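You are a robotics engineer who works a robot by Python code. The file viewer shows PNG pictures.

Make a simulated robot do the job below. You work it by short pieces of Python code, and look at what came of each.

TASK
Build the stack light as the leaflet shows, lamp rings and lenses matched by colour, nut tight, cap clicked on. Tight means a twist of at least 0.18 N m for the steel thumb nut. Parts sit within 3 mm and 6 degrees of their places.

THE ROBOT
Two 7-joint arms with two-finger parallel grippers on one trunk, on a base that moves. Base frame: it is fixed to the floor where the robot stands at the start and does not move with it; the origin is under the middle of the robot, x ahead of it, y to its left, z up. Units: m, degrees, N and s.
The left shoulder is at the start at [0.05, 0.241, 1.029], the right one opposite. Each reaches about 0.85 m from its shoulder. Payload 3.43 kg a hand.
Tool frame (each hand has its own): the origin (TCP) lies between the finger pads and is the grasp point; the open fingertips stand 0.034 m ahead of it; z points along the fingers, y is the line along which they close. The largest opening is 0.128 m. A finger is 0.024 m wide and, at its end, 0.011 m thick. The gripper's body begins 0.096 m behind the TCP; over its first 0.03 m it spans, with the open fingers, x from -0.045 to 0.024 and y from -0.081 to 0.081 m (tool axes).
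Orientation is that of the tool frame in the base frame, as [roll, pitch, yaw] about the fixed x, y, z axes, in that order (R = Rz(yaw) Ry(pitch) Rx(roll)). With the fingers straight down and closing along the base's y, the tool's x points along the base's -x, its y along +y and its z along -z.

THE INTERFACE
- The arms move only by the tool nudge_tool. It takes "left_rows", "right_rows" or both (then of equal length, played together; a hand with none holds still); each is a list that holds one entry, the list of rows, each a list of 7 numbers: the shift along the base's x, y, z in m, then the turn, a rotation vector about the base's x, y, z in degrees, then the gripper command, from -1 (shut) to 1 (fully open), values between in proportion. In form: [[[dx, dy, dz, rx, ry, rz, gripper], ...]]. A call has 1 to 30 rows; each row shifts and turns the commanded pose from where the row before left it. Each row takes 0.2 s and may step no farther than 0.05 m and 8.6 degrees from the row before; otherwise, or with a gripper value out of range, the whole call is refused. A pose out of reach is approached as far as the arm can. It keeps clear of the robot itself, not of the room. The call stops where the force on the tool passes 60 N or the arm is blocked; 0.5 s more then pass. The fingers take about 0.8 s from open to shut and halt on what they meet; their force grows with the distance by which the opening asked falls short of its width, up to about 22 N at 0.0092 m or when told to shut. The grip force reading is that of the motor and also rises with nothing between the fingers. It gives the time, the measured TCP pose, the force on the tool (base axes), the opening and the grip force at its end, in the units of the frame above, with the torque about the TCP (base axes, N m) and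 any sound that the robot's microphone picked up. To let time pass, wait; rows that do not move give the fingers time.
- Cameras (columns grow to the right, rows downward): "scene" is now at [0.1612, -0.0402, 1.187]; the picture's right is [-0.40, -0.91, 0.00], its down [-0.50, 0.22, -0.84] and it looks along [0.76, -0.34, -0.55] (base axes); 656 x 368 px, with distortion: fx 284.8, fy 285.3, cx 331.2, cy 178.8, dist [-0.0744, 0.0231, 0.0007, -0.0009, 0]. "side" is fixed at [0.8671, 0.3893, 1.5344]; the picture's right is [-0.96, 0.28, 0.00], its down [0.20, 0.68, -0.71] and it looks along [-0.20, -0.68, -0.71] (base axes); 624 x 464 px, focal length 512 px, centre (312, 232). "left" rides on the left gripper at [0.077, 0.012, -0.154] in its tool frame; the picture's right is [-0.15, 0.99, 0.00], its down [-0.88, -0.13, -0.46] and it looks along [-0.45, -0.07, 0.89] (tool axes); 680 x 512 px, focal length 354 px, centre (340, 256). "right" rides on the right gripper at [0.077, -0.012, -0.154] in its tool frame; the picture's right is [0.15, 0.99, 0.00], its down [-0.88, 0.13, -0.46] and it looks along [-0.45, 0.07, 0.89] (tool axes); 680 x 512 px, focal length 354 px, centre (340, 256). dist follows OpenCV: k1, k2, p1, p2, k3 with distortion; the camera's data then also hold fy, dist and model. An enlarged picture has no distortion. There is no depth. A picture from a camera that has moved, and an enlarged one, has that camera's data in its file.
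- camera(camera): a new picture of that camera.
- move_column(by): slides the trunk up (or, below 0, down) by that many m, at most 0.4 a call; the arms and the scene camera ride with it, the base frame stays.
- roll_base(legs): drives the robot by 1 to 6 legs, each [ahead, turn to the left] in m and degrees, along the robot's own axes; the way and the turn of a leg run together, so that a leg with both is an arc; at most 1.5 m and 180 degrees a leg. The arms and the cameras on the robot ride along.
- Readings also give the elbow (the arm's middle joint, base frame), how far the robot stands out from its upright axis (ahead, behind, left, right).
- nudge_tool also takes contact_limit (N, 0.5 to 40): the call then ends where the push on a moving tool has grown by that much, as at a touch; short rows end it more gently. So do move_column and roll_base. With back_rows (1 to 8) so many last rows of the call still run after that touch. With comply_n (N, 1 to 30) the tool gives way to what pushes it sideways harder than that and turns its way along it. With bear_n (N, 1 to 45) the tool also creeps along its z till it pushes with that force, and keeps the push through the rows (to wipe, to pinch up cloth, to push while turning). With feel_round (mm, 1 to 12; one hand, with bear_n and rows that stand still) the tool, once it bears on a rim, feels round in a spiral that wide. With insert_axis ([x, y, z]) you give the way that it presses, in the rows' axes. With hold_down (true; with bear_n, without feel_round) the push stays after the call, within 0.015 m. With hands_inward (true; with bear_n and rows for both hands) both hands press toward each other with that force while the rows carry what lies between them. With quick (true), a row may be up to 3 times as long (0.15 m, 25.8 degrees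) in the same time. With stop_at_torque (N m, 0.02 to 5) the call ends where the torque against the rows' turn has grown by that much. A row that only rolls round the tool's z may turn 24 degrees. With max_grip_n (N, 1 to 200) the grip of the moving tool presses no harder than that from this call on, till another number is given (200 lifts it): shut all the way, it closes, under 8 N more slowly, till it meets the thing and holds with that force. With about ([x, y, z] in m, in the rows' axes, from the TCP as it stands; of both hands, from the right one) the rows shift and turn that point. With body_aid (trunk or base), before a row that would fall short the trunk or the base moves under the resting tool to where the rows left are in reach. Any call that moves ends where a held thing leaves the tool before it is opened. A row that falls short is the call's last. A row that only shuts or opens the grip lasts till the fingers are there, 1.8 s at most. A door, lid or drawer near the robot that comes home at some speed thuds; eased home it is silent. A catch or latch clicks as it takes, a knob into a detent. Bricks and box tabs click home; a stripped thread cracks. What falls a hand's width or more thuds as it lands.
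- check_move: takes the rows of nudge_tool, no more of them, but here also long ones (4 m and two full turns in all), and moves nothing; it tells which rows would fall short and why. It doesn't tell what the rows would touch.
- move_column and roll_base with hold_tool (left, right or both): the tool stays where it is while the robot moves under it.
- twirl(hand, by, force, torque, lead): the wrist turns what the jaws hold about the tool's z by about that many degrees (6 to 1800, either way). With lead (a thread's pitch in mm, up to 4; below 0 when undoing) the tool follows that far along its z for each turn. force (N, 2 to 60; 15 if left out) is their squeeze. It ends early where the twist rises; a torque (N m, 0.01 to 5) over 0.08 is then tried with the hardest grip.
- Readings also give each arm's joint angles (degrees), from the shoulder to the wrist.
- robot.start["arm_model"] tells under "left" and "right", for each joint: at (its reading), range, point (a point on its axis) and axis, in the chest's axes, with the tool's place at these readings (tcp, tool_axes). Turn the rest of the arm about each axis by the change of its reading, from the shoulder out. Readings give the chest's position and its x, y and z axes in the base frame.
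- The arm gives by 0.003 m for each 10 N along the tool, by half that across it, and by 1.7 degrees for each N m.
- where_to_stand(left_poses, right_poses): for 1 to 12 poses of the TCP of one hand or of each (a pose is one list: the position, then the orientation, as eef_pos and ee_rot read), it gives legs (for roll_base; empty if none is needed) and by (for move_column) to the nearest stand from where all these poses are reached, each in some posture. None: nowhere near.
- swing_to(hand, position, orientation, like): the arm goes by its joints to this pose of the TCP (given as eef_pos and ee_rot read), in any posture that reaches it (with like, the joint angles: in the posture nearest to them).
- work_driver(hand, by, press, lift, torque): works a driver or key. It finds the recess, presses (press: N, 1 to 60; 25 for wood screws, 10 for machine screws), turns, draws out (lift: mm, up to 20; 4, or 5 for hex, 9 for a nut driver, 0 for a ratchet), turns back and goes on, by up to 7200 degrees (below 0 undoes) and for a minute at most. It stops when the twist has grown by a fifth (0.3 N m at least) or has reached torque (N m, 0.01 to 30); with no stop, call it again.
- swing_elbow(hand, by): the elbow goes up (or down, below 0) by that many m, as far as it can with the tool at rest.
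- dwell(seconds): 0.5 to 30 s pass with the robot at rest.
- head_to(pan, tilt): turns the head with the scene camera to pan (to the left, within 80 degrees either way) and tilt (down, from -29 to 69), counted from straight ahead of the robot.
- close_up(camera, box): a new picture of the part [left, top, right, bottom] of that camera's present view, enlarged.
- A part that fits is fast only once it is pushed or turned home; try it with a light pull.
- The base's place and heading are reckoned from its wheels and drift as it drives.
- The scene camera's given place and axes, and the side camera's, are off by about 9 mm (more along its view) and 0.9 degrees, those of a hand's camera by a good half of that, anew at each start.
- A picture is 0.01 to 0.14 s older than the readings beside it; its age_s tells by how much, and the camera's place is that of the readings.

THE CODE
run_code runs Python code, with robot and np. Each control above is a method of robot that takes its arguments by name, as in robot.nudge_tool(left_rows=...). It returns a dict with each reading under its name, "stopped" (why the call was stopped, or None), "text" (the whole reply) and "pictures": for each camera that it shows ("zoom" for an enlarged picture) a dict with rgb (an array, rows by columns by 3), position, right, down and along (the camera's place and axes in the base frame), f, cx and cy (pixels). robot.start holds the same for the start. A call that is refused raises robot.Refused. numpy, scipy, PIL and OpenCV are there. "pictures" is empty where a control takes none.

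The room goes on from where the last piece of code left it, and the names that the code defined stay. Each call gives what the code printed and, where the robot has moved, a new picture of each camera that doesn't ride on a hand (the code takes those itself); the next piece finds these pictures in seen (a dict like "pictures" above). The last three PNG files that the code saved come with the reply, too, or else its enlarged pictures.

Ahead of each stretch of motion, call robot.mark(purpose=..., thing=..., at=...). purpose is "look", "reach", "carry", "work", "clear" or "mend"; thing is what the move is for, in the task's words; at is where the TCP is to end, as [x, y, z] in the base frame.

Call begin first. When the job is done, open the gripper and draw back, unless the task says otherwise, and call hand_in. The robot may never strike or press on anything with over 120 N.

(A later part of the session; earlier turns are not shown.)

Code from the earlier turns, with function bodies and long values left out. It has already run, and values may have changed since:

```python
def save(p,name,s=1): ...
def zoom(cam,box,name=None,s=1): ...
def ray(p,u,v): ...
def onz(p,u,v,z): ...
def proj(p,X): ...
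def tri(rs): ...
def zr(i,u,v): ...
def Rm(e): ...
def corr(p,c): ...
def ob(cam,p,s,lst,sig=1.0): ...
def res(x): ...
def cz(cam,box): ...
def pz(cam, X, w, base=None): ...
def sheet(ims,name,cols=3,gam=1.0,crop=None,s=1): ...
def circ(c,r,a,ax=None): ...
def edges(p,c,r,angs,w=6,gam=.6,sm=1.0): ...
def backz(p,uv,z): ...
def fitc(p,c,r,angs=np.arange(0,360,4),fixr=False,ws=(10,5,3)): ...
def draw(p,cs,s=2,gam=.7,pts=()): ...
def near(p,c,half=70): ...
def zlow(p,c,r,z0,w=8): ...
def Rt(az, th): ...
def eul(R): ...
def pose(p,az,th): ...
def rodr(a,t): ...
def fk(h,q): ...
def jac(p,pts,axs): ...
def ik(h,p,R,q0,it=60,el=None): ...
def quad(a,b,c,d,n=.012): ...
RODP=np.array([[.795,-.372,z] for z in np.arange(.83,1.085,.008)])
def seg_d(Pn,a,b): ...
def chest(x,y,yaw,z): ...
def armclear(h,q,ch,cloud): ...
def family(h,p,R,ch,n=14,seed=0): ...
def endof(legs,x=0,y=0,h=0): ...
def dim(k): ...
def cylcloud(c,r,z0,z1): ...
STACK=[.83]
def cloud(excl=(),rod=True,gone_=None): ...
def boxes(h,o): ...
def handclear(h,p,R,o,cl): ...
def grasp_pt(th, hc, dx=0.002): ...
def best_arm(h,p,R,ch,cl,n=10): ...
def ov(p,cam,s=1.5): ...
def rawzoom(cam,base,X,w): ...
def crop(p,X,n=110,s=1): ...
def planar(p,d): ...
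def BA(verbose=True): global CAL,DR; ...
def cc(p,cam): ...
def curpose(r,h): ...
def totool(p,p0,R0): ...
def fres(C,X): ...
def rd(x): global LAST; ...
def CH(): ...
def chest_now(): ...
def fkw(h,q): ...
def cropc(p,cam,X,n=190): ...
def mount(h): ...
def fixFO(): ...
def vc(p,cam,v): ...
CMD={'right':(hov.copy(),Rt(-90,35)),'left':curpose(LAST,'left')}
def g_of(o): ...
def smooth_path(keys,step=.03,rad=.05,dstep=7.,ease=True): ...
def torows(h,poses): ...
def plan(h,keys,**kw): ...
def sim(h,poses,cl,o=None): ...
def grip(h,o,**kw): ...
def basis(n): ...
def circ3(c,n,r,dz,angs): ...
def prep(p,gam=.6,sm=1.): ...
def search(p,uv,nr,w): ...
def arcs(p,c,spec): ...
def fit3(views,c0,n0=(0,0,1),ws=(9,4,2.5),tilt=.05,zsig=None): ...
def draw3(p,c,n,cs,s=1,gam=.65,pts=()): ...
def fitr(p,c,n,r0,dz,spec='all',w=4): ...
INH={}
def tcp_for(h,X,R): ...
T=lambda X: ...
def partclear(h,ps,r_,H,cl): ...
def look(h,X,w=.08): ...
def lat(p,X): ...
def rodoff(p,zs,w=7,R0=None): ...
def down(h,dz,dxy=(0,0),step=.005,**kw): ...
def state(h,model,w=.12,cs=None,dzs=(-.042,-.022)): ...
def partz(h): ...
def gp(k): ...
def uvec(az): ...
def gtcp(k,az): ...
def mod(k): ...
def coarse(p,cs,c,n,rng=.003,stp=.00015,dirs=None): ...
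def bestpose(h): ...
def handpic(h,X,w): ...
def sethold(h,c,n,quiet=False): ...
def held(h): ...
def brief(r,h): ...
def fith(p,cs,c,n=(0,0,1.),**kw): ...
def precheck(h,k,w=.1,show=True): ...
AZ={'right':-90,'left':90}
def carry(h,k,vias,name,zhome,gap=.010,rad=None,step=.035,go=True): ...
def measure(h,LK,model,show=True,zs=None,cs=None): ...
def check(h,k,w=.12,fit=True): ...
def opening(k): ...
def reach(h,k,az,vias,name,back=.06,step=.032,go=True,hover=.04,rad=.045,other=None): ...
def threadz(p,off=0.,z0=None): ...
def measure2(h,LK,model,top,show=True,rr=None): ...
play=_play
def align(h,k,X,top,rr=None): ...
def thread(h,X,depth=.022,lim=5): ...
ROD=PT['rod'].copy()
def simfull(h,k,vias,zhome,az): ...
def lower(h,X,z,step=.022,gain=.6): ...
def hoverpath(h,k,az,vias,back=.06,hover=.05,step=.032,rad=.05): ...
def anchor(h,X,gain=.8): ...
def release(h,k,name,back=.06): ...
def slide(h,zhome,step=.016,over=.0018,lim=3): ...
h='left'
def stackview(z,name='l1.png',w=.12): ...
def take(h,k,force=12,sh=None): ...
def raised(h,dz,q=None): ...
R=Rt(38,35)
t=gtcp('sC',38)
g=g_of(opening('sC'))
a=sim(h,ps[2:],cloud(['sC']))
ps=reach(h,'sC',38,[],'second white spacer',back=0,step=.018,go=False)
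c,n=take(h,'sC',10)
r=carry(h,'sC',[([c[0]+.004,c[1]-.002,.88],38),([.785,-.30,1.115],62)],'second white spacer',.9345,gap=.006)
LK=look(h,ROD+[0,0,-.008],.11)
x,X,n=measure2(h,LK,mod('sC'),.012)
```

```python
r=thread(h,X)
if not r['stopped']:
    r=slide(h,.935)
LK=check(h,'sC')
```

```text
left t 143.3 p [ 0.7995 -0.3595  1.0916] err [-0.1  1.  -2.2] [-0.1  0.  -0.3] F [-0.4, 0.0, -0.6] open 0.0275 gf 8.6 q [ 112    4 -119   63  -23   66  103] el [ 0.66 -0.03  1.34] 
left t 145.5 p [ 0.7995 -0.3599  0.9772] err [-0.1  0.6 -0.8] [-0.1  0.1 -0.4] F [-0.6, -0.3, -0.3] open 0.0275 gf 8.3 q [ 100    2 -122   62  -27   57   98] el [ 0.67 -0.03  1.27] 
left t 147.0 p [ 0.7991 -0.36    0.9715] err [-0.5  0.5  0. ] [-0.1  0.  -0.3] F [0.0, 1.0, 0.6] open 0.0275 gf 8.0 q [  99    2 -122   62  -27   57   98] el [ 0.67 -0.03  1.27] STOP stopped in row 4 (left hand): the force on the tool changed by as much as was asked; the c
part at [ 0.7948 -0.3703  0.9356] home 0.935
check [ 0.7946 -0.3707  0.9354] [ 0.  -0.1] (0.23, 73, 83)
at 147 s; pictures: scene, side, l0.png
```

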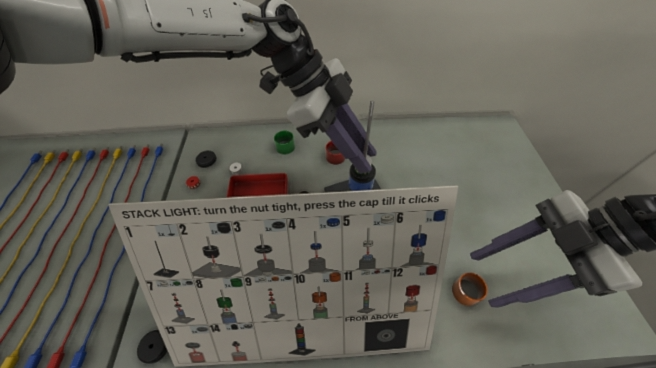

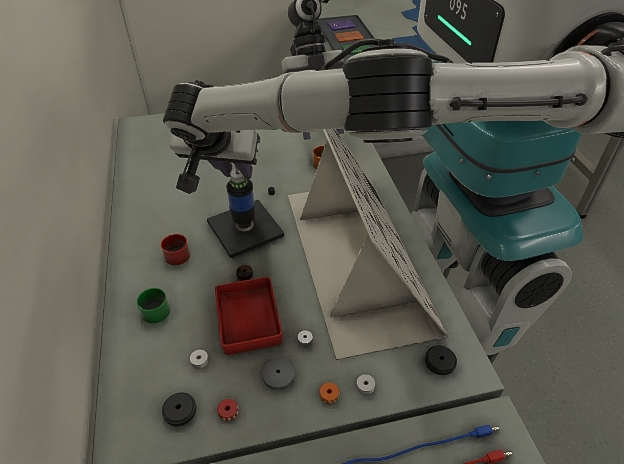

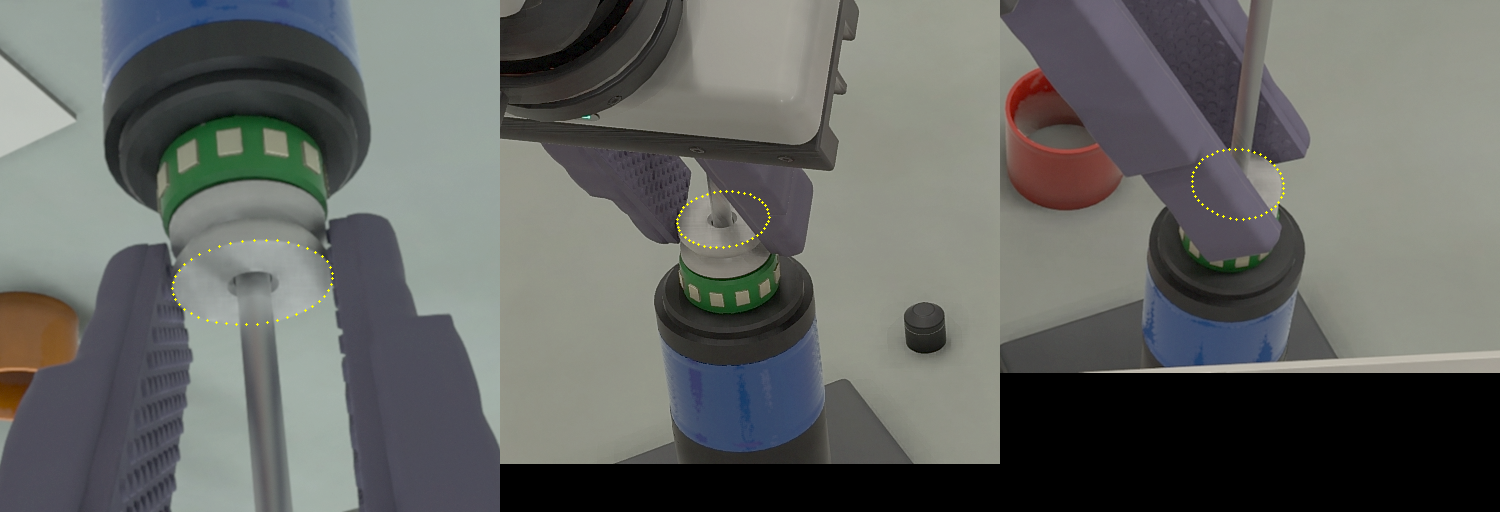

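```python
STACK[0]=.947
r=release('left','sC','second white spacer')
r=reach(h,'LG',118,[([.935,-.225,.915],105)],'green lens',step=.026,hover=.05)
p,c,n,sh=precheck(h,'LG',.1)
```

```text
left t 147.5 p [ 0.7988 -0.3603  0.9735] err [-0.8  0.2  2. ] [-0.1  0.  -0.3] F [-0.15, 0.17, 0.2] open 0.0415 gf 0.1 q [  99    2 -122   62  -27   57   98] el [ 0.67 -0.03  1.27] 
sim left 13 rows; hand 0.027 @ 0 arm 0.051 @ 12 ikerr 0.0001 q [  83.    9. -130.   40.  -23.   36.  116.] min [  83.    8. -133.   40.  -27.   35.   93.] max [ 101.   17. -122.   63.  -23.   63.  121.]
left t 151.0 p [ 0.9779 -0.1974  0.8483] err [0.2 2.  3.4] [-0.1  0.  -0.2] F [-0.2, -0.6, 0.3] open 0.0662 gf 0.1 q [  82   10 -126   40  -29   38  118] el [0.67 0.01 1.18] 
LG seen [ 0.985  -0.2106  0.8009] (0.24, 133, 133) in tool [0.015  0.0002 0.0474] want [0.0145 0.     0.0445] shift [ 0.8 -1.  -2.6]
at 151 s; pictures: scene, side, l0.png
```

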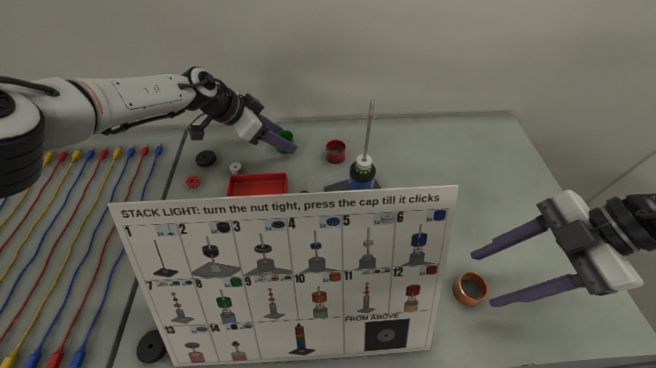

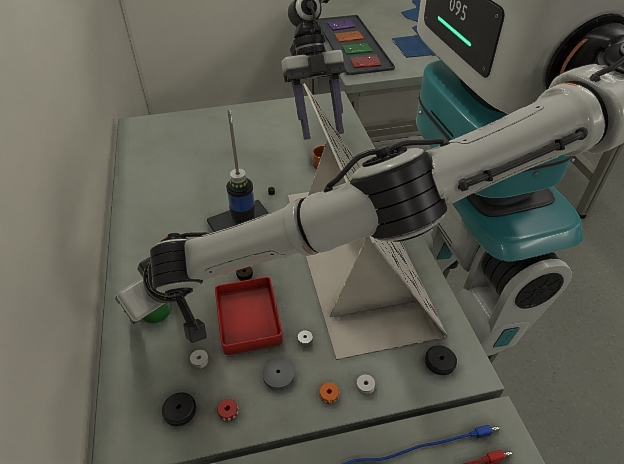

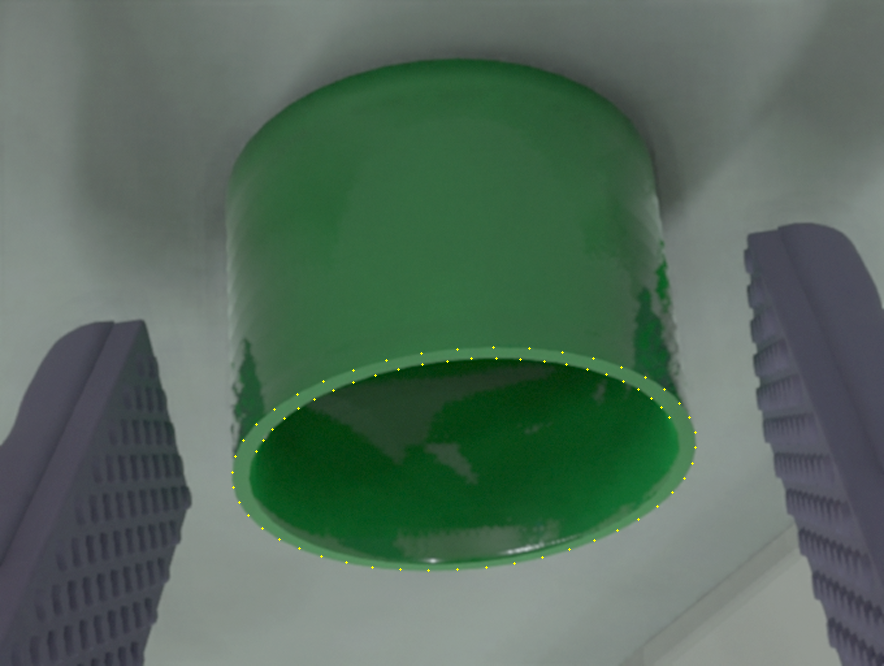

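```python
CMD[h]=(CMD[h][0]+[0,.0005,.002],CMD[h][1])
c,n=take(h,'LG',10)
def carrylens(h,k,vias,name,zhome):
    R=Rt(AZ[h],35);T=lambda X,R:tcp_for(h,X,R)
    keys=[(T(X,Rt(az,35)),Rt(az,35),None) for X,az in vias]+[(T(ROD+[0,0,.028],R),R,None),(T(ROD+[0,0,-.005],R),R,None)]
    ps=plan(h,keys,step=.033,rad=[.05]*(len(vias)-1)+[.04,.012]);cl=cloud(rod=False)
    rodtop=RODP[RODP[:,2]>1.03]
    for p0,R0,g in ps:
        c=p0+R0@INH[h][0];d=np.linalg.norm(c[:2]-ROD[:2]);assert c[2]>ROD[2]+.01 or d>.045 or d<.004,(c,d)
    p0=ps[-1][0];t=T([ROD[0],ROD[1],zhome+.010],R)
    more=smooth_path([(p0,R,-1.),(t,R,-1.)],step=.022)
    a=sim(h,ps+more,cl,o=.05);assert a[0]>.01 and a[1]>.025 and a[2]<.001
    robot.mark(purpose='carry',thing=name,at=T([ROD[0],ROD[1],zhome],R).tolist())
    r=play({h:ps+more})
    c,n=held(h);LK=look(h,c+[0,0,.035],.14)
    return measure(h,LK,mod(k),zs=np.arange(c[2]+.052,min(c[2]+.068,ROD[2]-.002),.0005))
x,c,n=carrylens(h,'LG',[([c[0]-.01,c[1]-.002,.90],116),([.85,-.32,1.115],72)],'green lens',.918)
```

```text
left t 152.9 p [ 0.9779 -0.1976  0.8482] err [0.2 1.3 1.3] [-0.1  0.  -0.2] F [0.02, -0.01, 0.21] open 0.0479 gf 8.4 q [  82   10 -126   40  -29   38  118] el [0.67 0.01 1.18] 
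held [ 0.9846 -0.2115  0.8001] [-0.1  0.1] (0.22, 126, 132)
in hand [0.0151 0.     0.0471] [-0.5724 -0.0012 -0.82  ]
sim left 25 rows; hand 0.063 @ 0 arm 0.063 @ 0 ikerr 0.0001 q [  99.    4. -119.   63.  -31.   58.  100.] min [  86.    4. -129.   44.  -31.   37.  100.] max [ 115.   16. -112.   64.  -25.   77.  126.]
left t 158.5 p [ 0.8008 -0.3582  0.9764] err [-0.4 -1.1  1.2] [ 0.1 -0.1 -0.1] F [0.0, 0.7, -0.4] open 0.0479 gf 8.8 q [  98    4 -118   63  -32   58  101] el [ 0.67 -0.02  1.27] 
hand fit [ 0.7949 -0.3708  0.9282] (0.26, 122, 125)
in hand [0.015  0.     0.0473] [-0.5721 -0.0017 -0.8202]
hand e [ 0.8643 -0.503 ] part [  -0.15   -0.4  -151.72] (0.26, 122, 125) rod [0.2 2.9 0. ] rel -0.13
side no rod
scene e [0.2836 0.9589] part [   0.3     0.55 -151.72] (0.25, 73, 86) rod [0.   3.07 0.  ] rel 0.61
OFFSET mm [0.19 0.57] resid [-0.   -0.01] gap -151.7 tilt [-0.1   0.11]
at 159 s; pictures: scene, side, l1.png, l0.png
```

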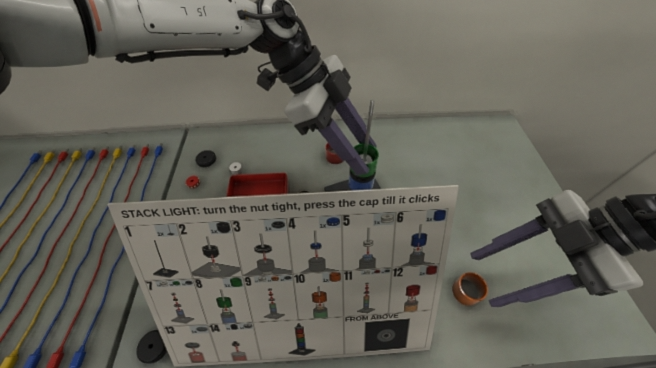

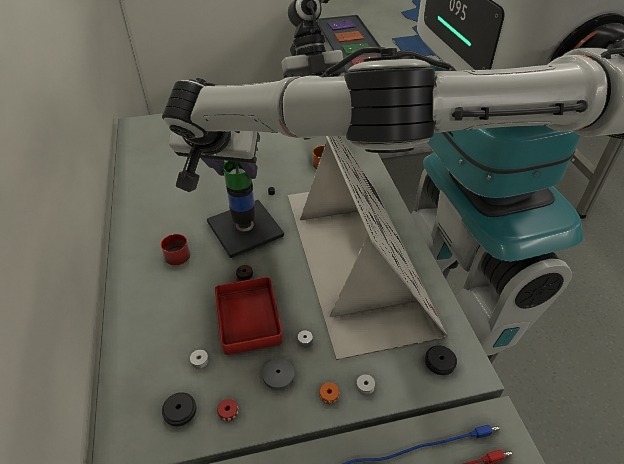

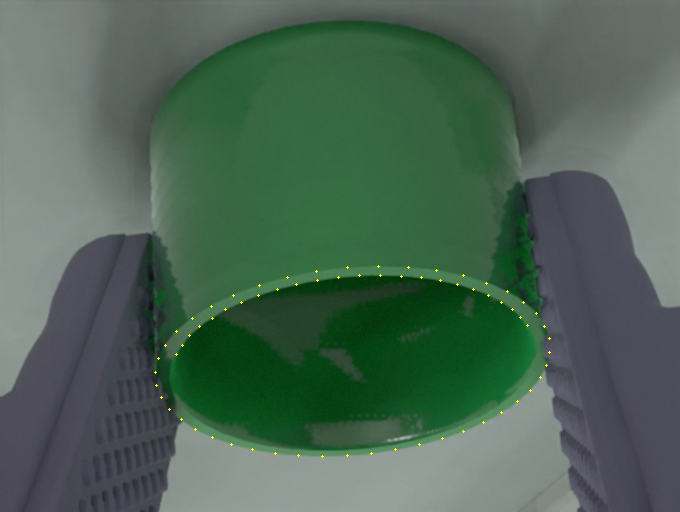

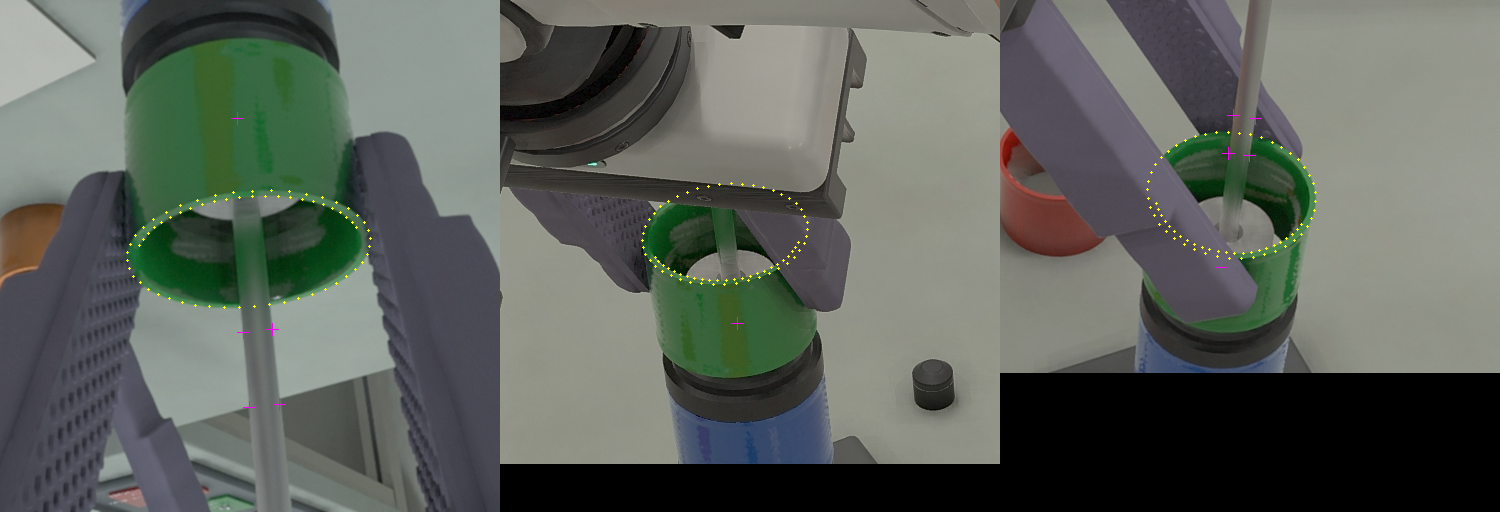

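```python
r=down(h,c[2]-.918+.002,-.5*x,step=.0025,contact_limit=3);print(held(h))
LK=check(h,'LG')
```

```text
left t 160.3 p [ 0.8009 -0.3566  0.9657] err [-0.2  0.8  0. ] [ 0.3 -0.1 -0.1] F [0.3, 0.7, -0.7] open 0.0479 gf 8.4 q [  97    4 -119   63  -32   57  100] el [ 0.67 -0.02  1.26] STOP stopped in row 5 (left hand): the force on the tool changed by as much as was asked; the c
(array([ 0.7948, -0.3705,  0.9183]), array([-0.0019,  0.    ,  1.    ]))
check [ 0.7947 -0.3707  0.9182] [-0.1  0.1] (0.25, 124, 126)
at 160 s; pictures: scene, side, l0.png
```

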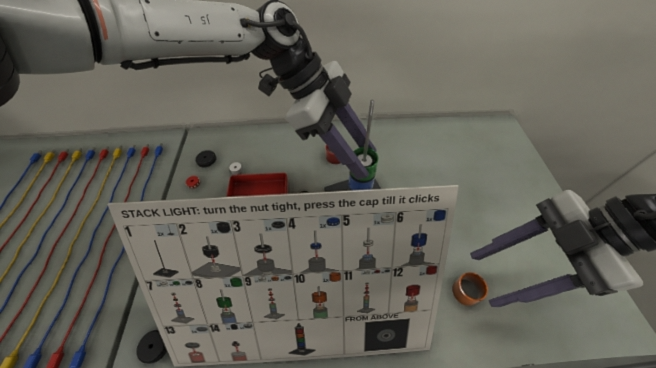

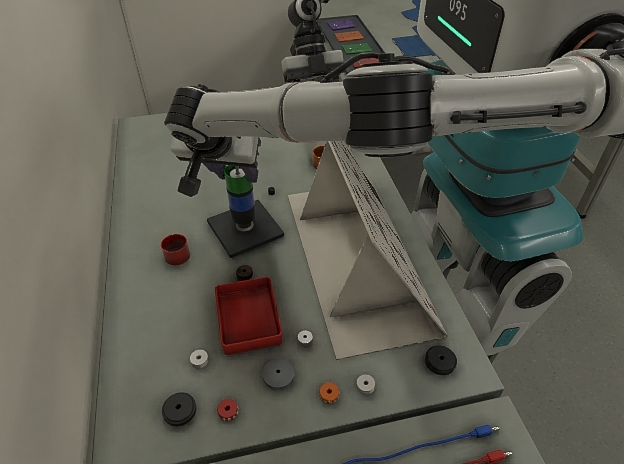

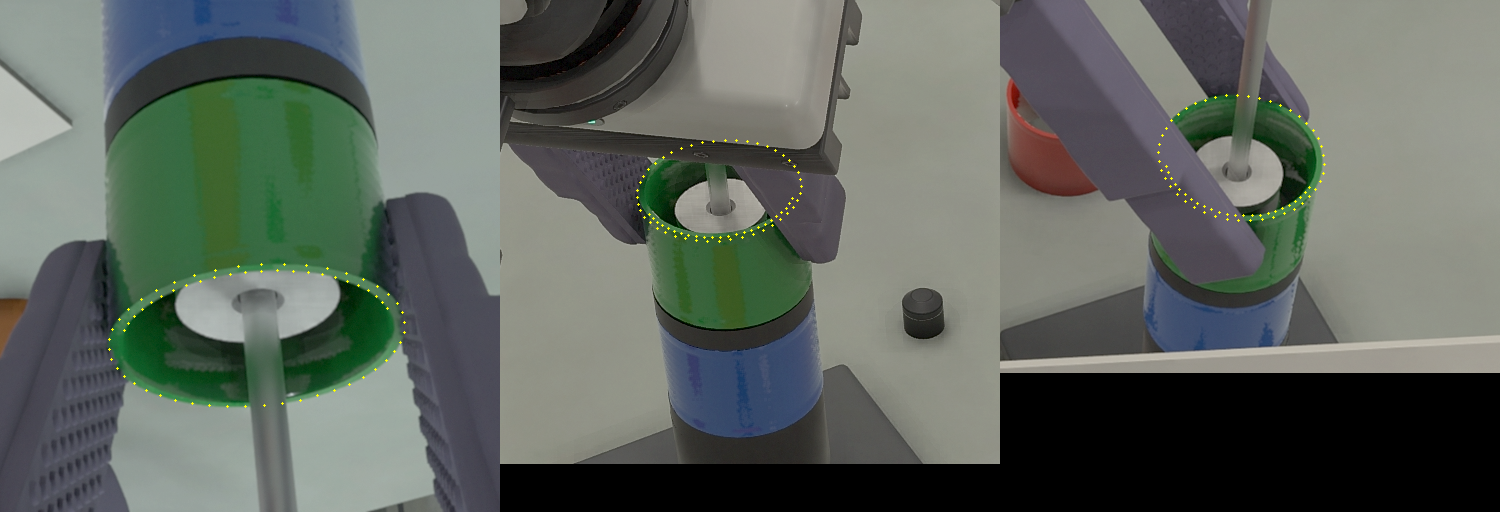

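```python
STACK[0]=.953
r=release('left','LG','green lens')
r=reach(h,'dB',120,[([.92,-.08,.90],110)],'third black disc',step=.03)
p,c,n,sh=precheck(h,'dB',.1)
```

```text
left t 161.7 p [ 0.8001 -0.3582  0.9688] err [-1.  -0.8  3.1] [ 0.3 -0.1 -0.1] F [0.09, -0.18, 0.26] open 0.0661 gf 0.0 q [  98    4 -119   63  -32   57  100] el [ 0.67 -0.02  1.26] 
sim left 15 rows; hand 0.023 @ 14 arm 0.119 @ 14 ikerr 0.0 q [  81.   33. -122.   44.  -26.   45.  100.] min [  81.   11. -128.   44.  -33.   44.   95.] max [ 100.   37. -119.   71.  -26.   62.  110.]
left t 165.5 p [ 0.9538 -0.0012  0.8389] err [-0.6  0.7  0.5] [-0.1  0.  -0.2] F [0.6, 0.6, -0.3] open 0.0661 gf 0.1 q [  80   33 -120   44  -28   45  101] el [0.62 0.13 1.18] 
dB seen [ 0.9615 -0.0127  0.7991] (0.25, 252, 254) in tool [0.0119 0.0008 0.0399] want [0.012  0.     0.0383] shift [ 1.2 -0.5 -1.2]
at 166 s; pictures: scene, side, l0.png
```

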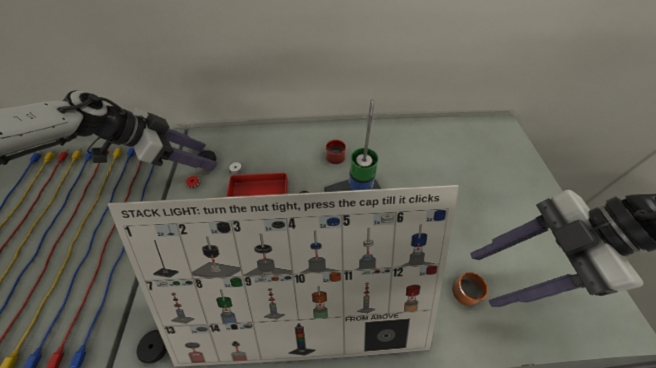

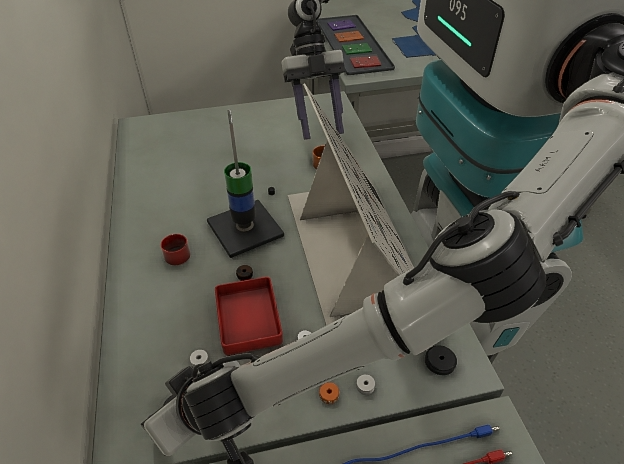

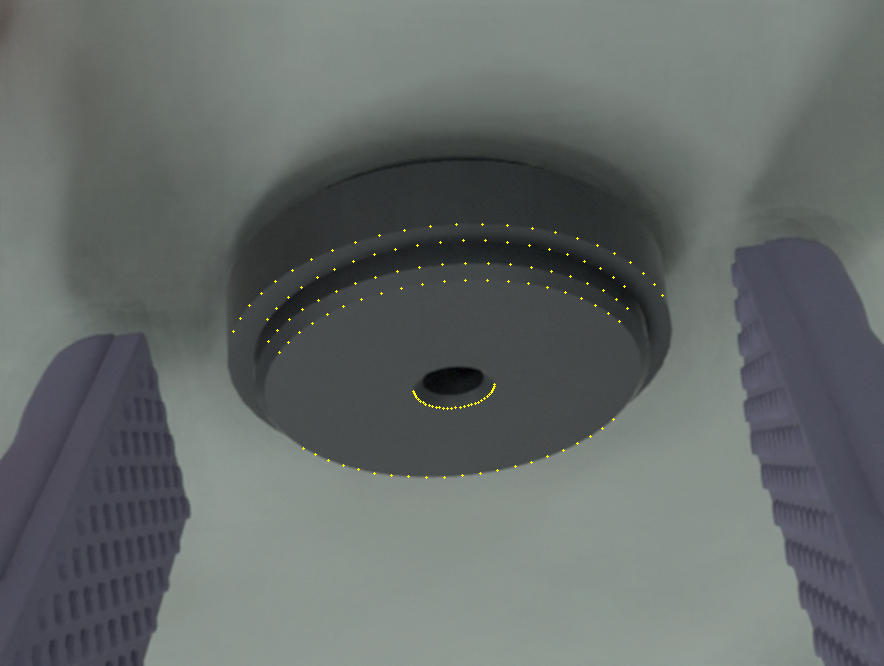

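```python
c,n=take(h,'dB',12,sh)
r=carry(h,'dB',[([c[0]-.008,c[1]-.008,.875],118),([.825,-.28,1.115],70)],'third black disc',.9485,gap=.006)
LK=look(h,ROD+[0,0,-.008],.12);x,X,n=measure2(h,LK,mod('dB'),.016,rr=.0222)
```

```text
left t 167.0 p [ 0.9553 -0.003   0.8397] err [ 0.4 -0.9  1.6] [-0.   0.1 -0.2] F [-1.0, -0.4, -0.2] open 0.0491 gf 10.0 q [  80   33 -120   44  -28   45  101] el [0.62 0.13 1.18] 
held [ 0.9608 -0.0122  0.799 ] [-0.  -0.1] (0.25, 237, 240)
in hand [0.0133 0.0001 0.039 ] [-0.5744 -0.0018 -0.8186]
sim left 18 rows; hand 0.028 @ 17 arm 0.128 @ 0 ikerr 0.0 q [ 112.    5. -112.   62.  -28.   71.  108.] min [  83.    5. -125.   48.  -34.   45.  103.] max [ 114.   38. -111.   72.  -28.   75.  110.]
part clear [0.031 0.046 0.071 0.083 0.096 0.115 0.136 0.157 0.179 0.166 0.147 0.122 0.098 0.073 0.045 0.022 0.017 0.008]
left t 171.3 p [ 0.8002 -0.3601  1.1262] err [ 0.4 -0.1  0.7] [-0.2 -0.1 -0.3] F [-0.2, 0.3, 0.0] open 0.0491 gf 10.5 q [ 110    5 -109   61  -31   72  109] el [ 0.65 -0.02  1.33] 
in hand [0.0131 0.     0.0393] [-0.5722 -0.0018 -0.8201]
hand part [-0.05 -0.33  6.07] (0.24, 266, 269) rod [-0.37  2.91  0.05] dz -0.2
side part [ 0.4  -0.91  6.06] (0.23, 265, 265) rod [-0.07  2.93  0.  ] dz -0.14
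OFFSET mm [ 0.55 -0.04  6.65] miss [0.0, 0.0] tilt [-0.1   0.21]
at 171 s; pictures: scene, side, l1.png, l0.png
```

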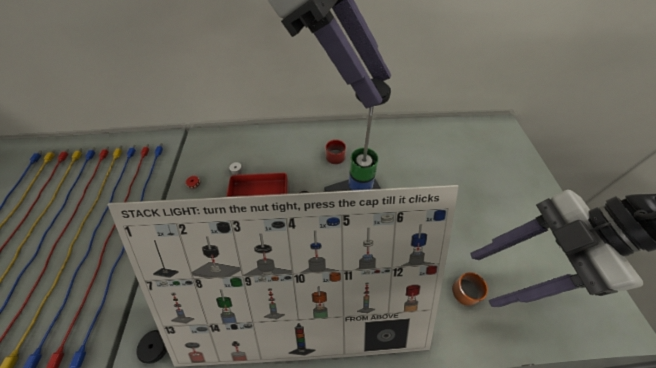

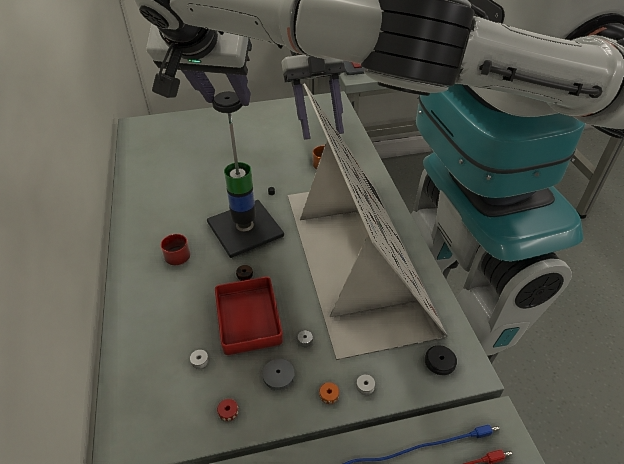

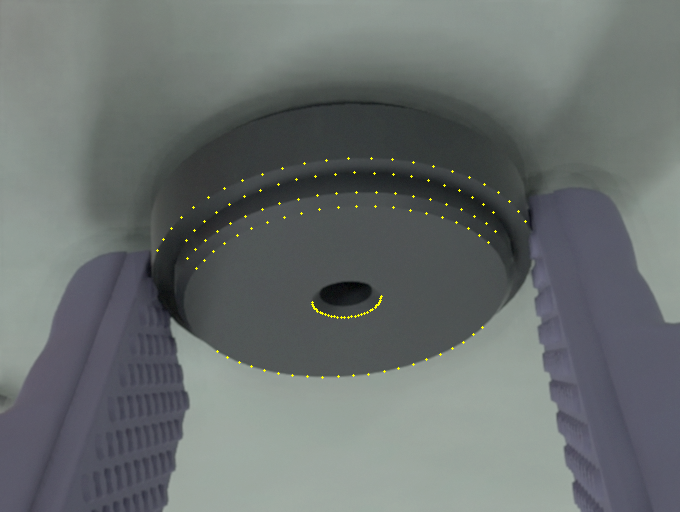

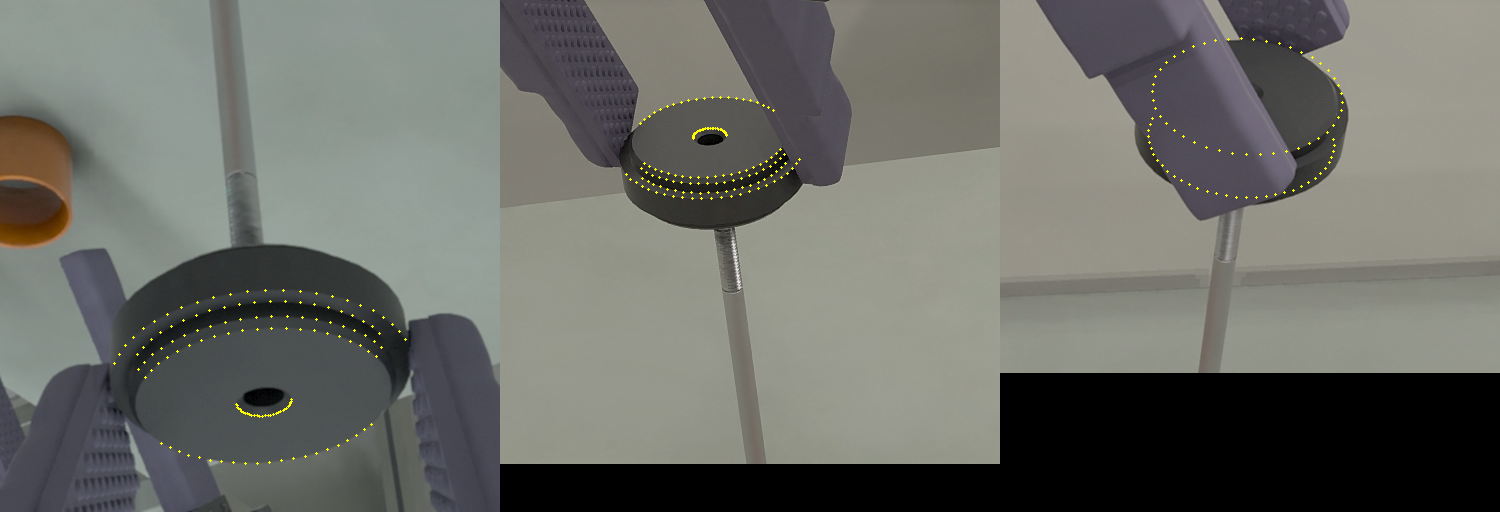

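```python
r=thread(h,X)
if not r['stopped']:
    r=slide(h,.9488)
LK=check(h,'dB')
```

```text
left t 173.0 p [ 0.7989 -0.3595  1.0991] err [-1.1  0.2  1.5] [-0.3 -0.3 -0.3] F [-0.5, -2.6, 0.6] open 0.0491 gf 10.2 q [ 108    6 -110   63  -32   69  108] el [ 0.66 -0.01  1.32] 
left t 175.1 p [ 0.8    -0.3593  0.9946] err [0.  0.4 0. ] [ 0.  -0.2 -0.4] F [1.6, -2.8, 0.4] open 0.0485 gf 11.0 q [  99    5 -115   64  -34   60  103] el [ 0.67 -0.02  1.27] 
left t 176.3 p [ 0.7998 -0.3609  0.9888] err [-0.2 -1.2  2.1] [ 0.1 -0.2 -0.4] F [0.0, -0.2, 1.7] open 0.0485 gf 10.8 q [  98    4 -116   63  -35   60  102] el [ 0.67 -0.02  1.27] 
part at [ 0.795  -0.3707  0.9476] home 0.9488
check [ 0.7949 -0.3709  0.9475] [0.  0.2] (0.24, 237, 243)
at 176 s; pictures: scene, side, l0.png
```

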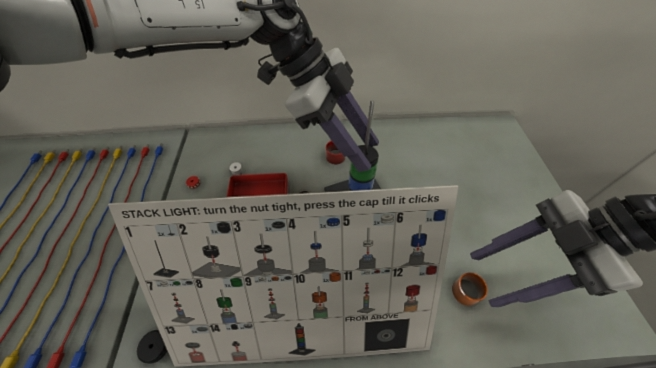

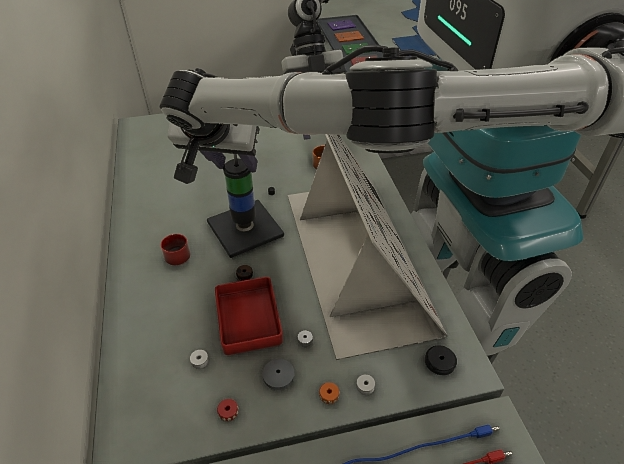

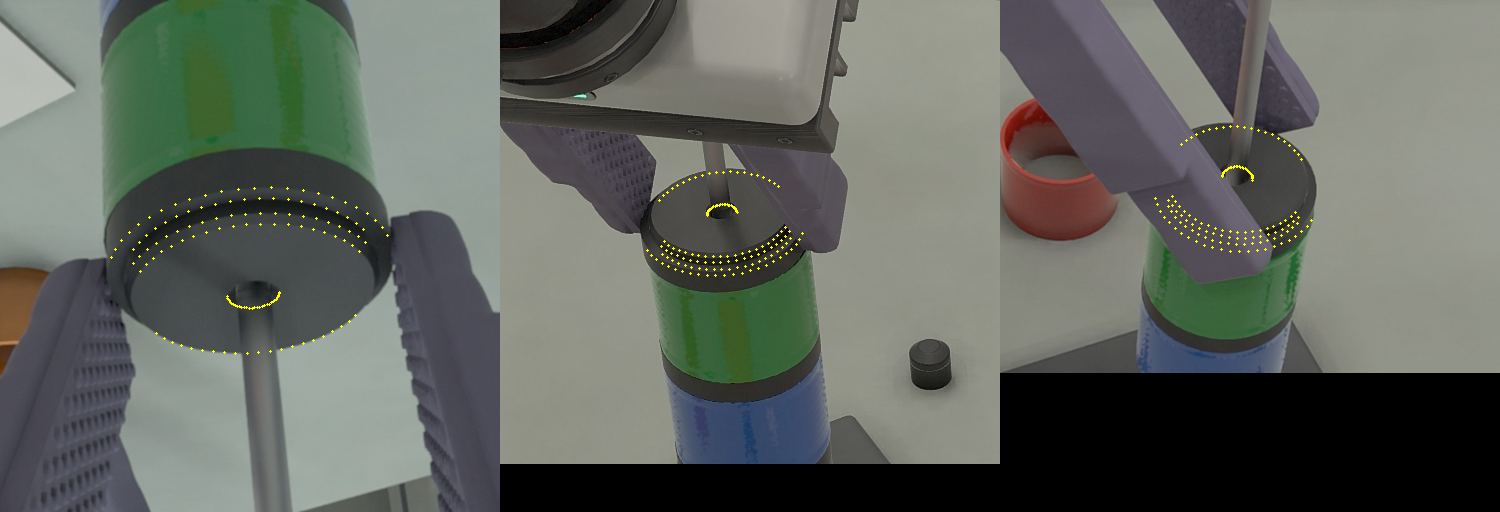

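```python
STACK[0]=.965
r=release('left','dB','third black disc')
r=reach(h,'rO',85,[([.80,-.08,.93],75),([.755,.02,.875],85)],'orange lamp ring',step=.03,hover=.035)
p,c,n,sh=precheck(h,'rO',.08)
```

```text
left t 177.3 p [ 0.7995 -0.3578  0.9875] err [-0.5  1.9  0.8] [ 0.1 -0.2 -0.4] F [-0.22, 0.07, 1.15] open 0.0658 gf 0.0 q [  98    4 -116   63  -35   60  102] el [ 0.67 -0.02  1.27] 
sim left 17 rows; hand 0.012 @ 16 arm 0.113 @ 9 ikerr 0.0 q [  89.   60. -128.   83.  -40.   51.   76.] min [  89.   13. -128.   64.  -43.   51.   76.] max [ 102.   63. -116.   87.  -34.   64.   98.]
left t 181.6 p [0.7391 0.0351 0.8367] err [ 0.4 -0.9 -0. ] [ 0.   0.2 -0. ] F [0.6, -0.9, 0.1] open 0.0437 gf 0.2 q [  86   61 -123   83  -43   52   78] el [0.52 0.24 1.21] 
rO seen [0.7373 0.0248 0.7987] (0.25, 190, 190) in tool [ 0.0128 -0.0005  0.0375] want [0.011  0.     0.0369] shift [-0.4  1.2 -1.5]
at 182 s; pictures: scene, side, l0.png
```

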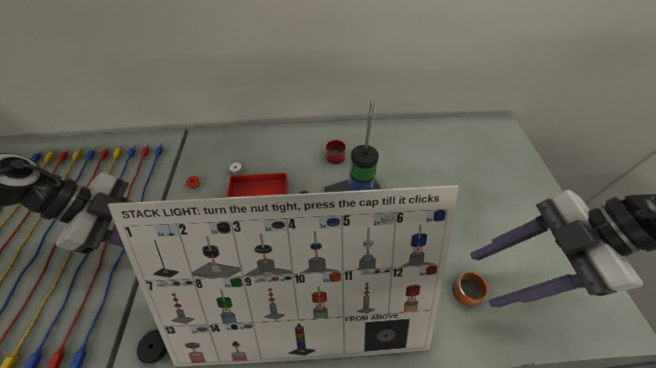

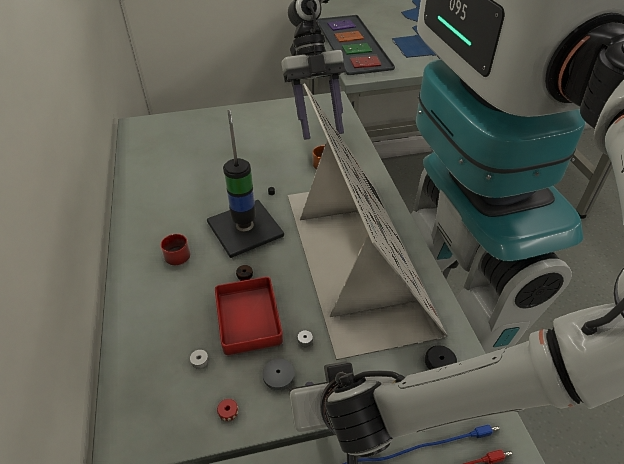

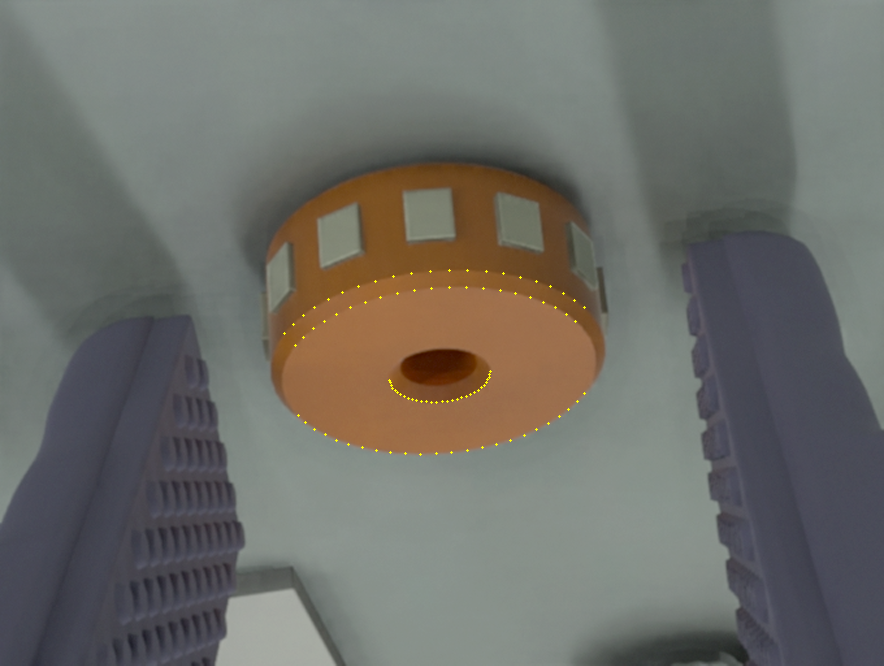

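```python
c,n=take(h,'rO',10,sh)
r=carry(h,'rO',[([c[0]+.008,c[1],.87],85),([.79,-.06,.97],78),([.805,-.29,1.115],67)],'orange lamp ring',.9645,gap=.006,rad=[.035,.08,.04])
LK=look(h,ROD+[0,0,-.008],.11);x,X,n=measure2(h,LK,mod('rO'),.013,rr=.015)
```

```text
left t 183.1 p [0.7392 0.036  0.838 ] err [ 0.6 -0.4  1.7] [ 0.1  0.1 -0.1] F [-0.1, -0.5, -0.1] open 0.0291 gf 8.6 q [  86   62 -123   83  -43   52   78] el [0.52 0.24 1.21] 
held [0.7378 0.0246 0.799 ] [-0.1 -0.1] (0.24, 187, 189)
in hand [0.0121 0.0001 0.0378] [-0.5746 -0.0026 -0.8184]
sim left 18 rows; hand 0.019 @ 17 arm 0.115 @ 4 ikerr 0.0 q [ 109.    6. -107.   62.  -33.   72.  110.] min [  89.    6. -123.   62.  -46.   54.   80.] max [ 112.   64. -107.   89.  -33.   75.  110.]
part clear [0.032 0.052 0.071 0.091 0.11  0.126 0.126 0.121 0.119 0.118 0.121 0.125 0.11  0.084 0.055 0.027 0.017 0.008]
left t 187.1 p [ 0.7997 -0.3585  1.1229] err [-0.2  1.2 -0.9] [-0.1  0.2 -0.1] F [-0.3, 0.1, -0.2] open 0.0291 gf 8.8 q [ 109    6 -107   62  -33   72  110] el [ 0.66 -0.01  1.32] 
in hand [0.0121 0.0001 0.0377] [-0.5761 -0.0026 -0.8174]
hand part [-0.11  0.34  5.76] (0.25, 188, 189) rod [0.51 2.94 0.  ] dz -0.95
side part [-1.04 -0.01  5.76] (0.03, 168, 173) rod [-0.07  2.93  0.  ] dz -0.13
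OFFSET mm [-1.02 -0.18  5.98] miss [0.0002, 0.0002] tilt [-0.13 -0.02]
at 187 s; pictures: scene, side, l1.png, l0.png
```

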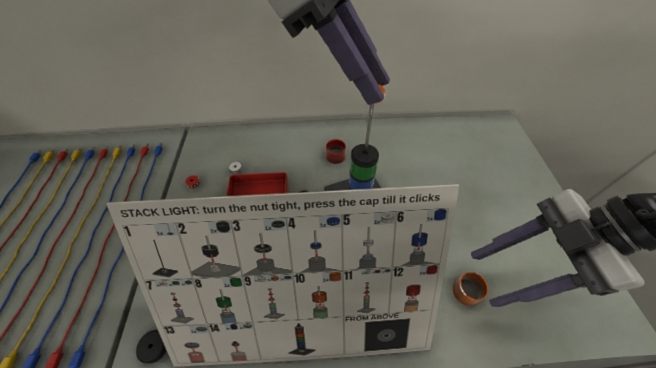

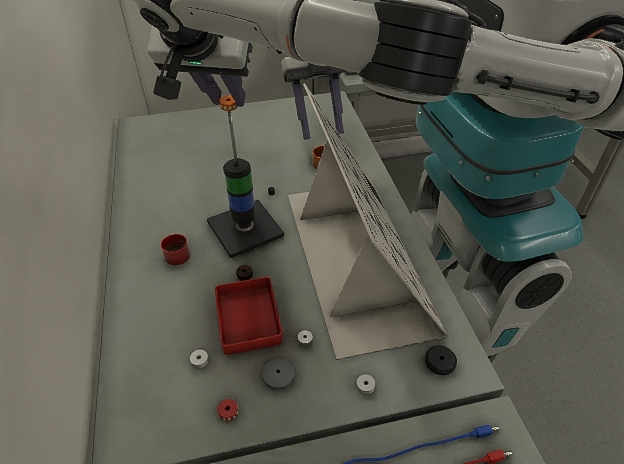

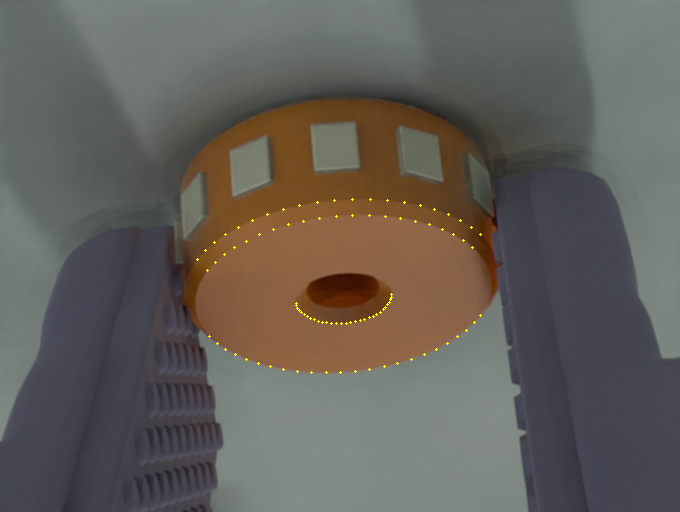

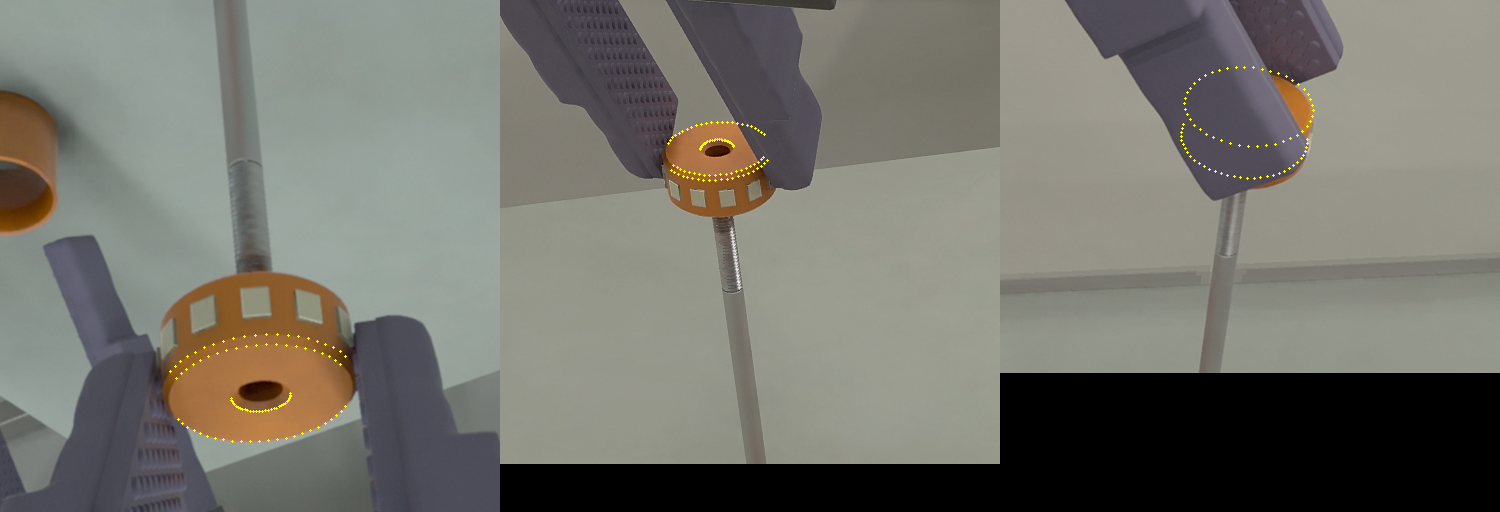

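```python
r=thread(h,X)
if not r['stopped']:
    r=slide(h,.9645)
LK=check(h,'rO')
```

```text
left t 188.8 p [ 0.7994 -0.359   1.0964] err [-0.5  0.7  0.6] [-0.1  0.2 -0.2] F [0.1, 0.2, -0.3] open 0.0291 gf 8.8 q [ 107    6 -108   63  -34   70  109] el [ 0.66 -0.01  1.31] 
left t 190.7 p [ 0.8013 -0.3587  1.0091] err [1.4 1.  0.5] [-0.1  0.2 -0.1] F [0.2, 0.8, -0.2] open 0.0291 gf 8.3 q [  99    5 -112   64  -36   62  105] el [ 0.67 -0.01  1.27] 
left t 192.1 p [ 0.8004 -0.3594  1.0045] err [0.5 0.3 0. ] [-0.1  0.2 -0.1] F [-0.2, 0.7, 0.9] open 0.0291 gf 8.5 q [  99    5 -113   63  -37   62  104] el [ 0.67 -0.02  1.27] STOP stopped in row 4 (left hand): the force on the tool changed by as much as was asked; the c
part at [ 0.7951 -0.3704  0.9667] home 0.9645
check [ 0.7947 -0.3711  0.9663] [-0.3 -0.2] (0.23, 159, 166)
at 192 s; pictures: scene, side, l0.png
```

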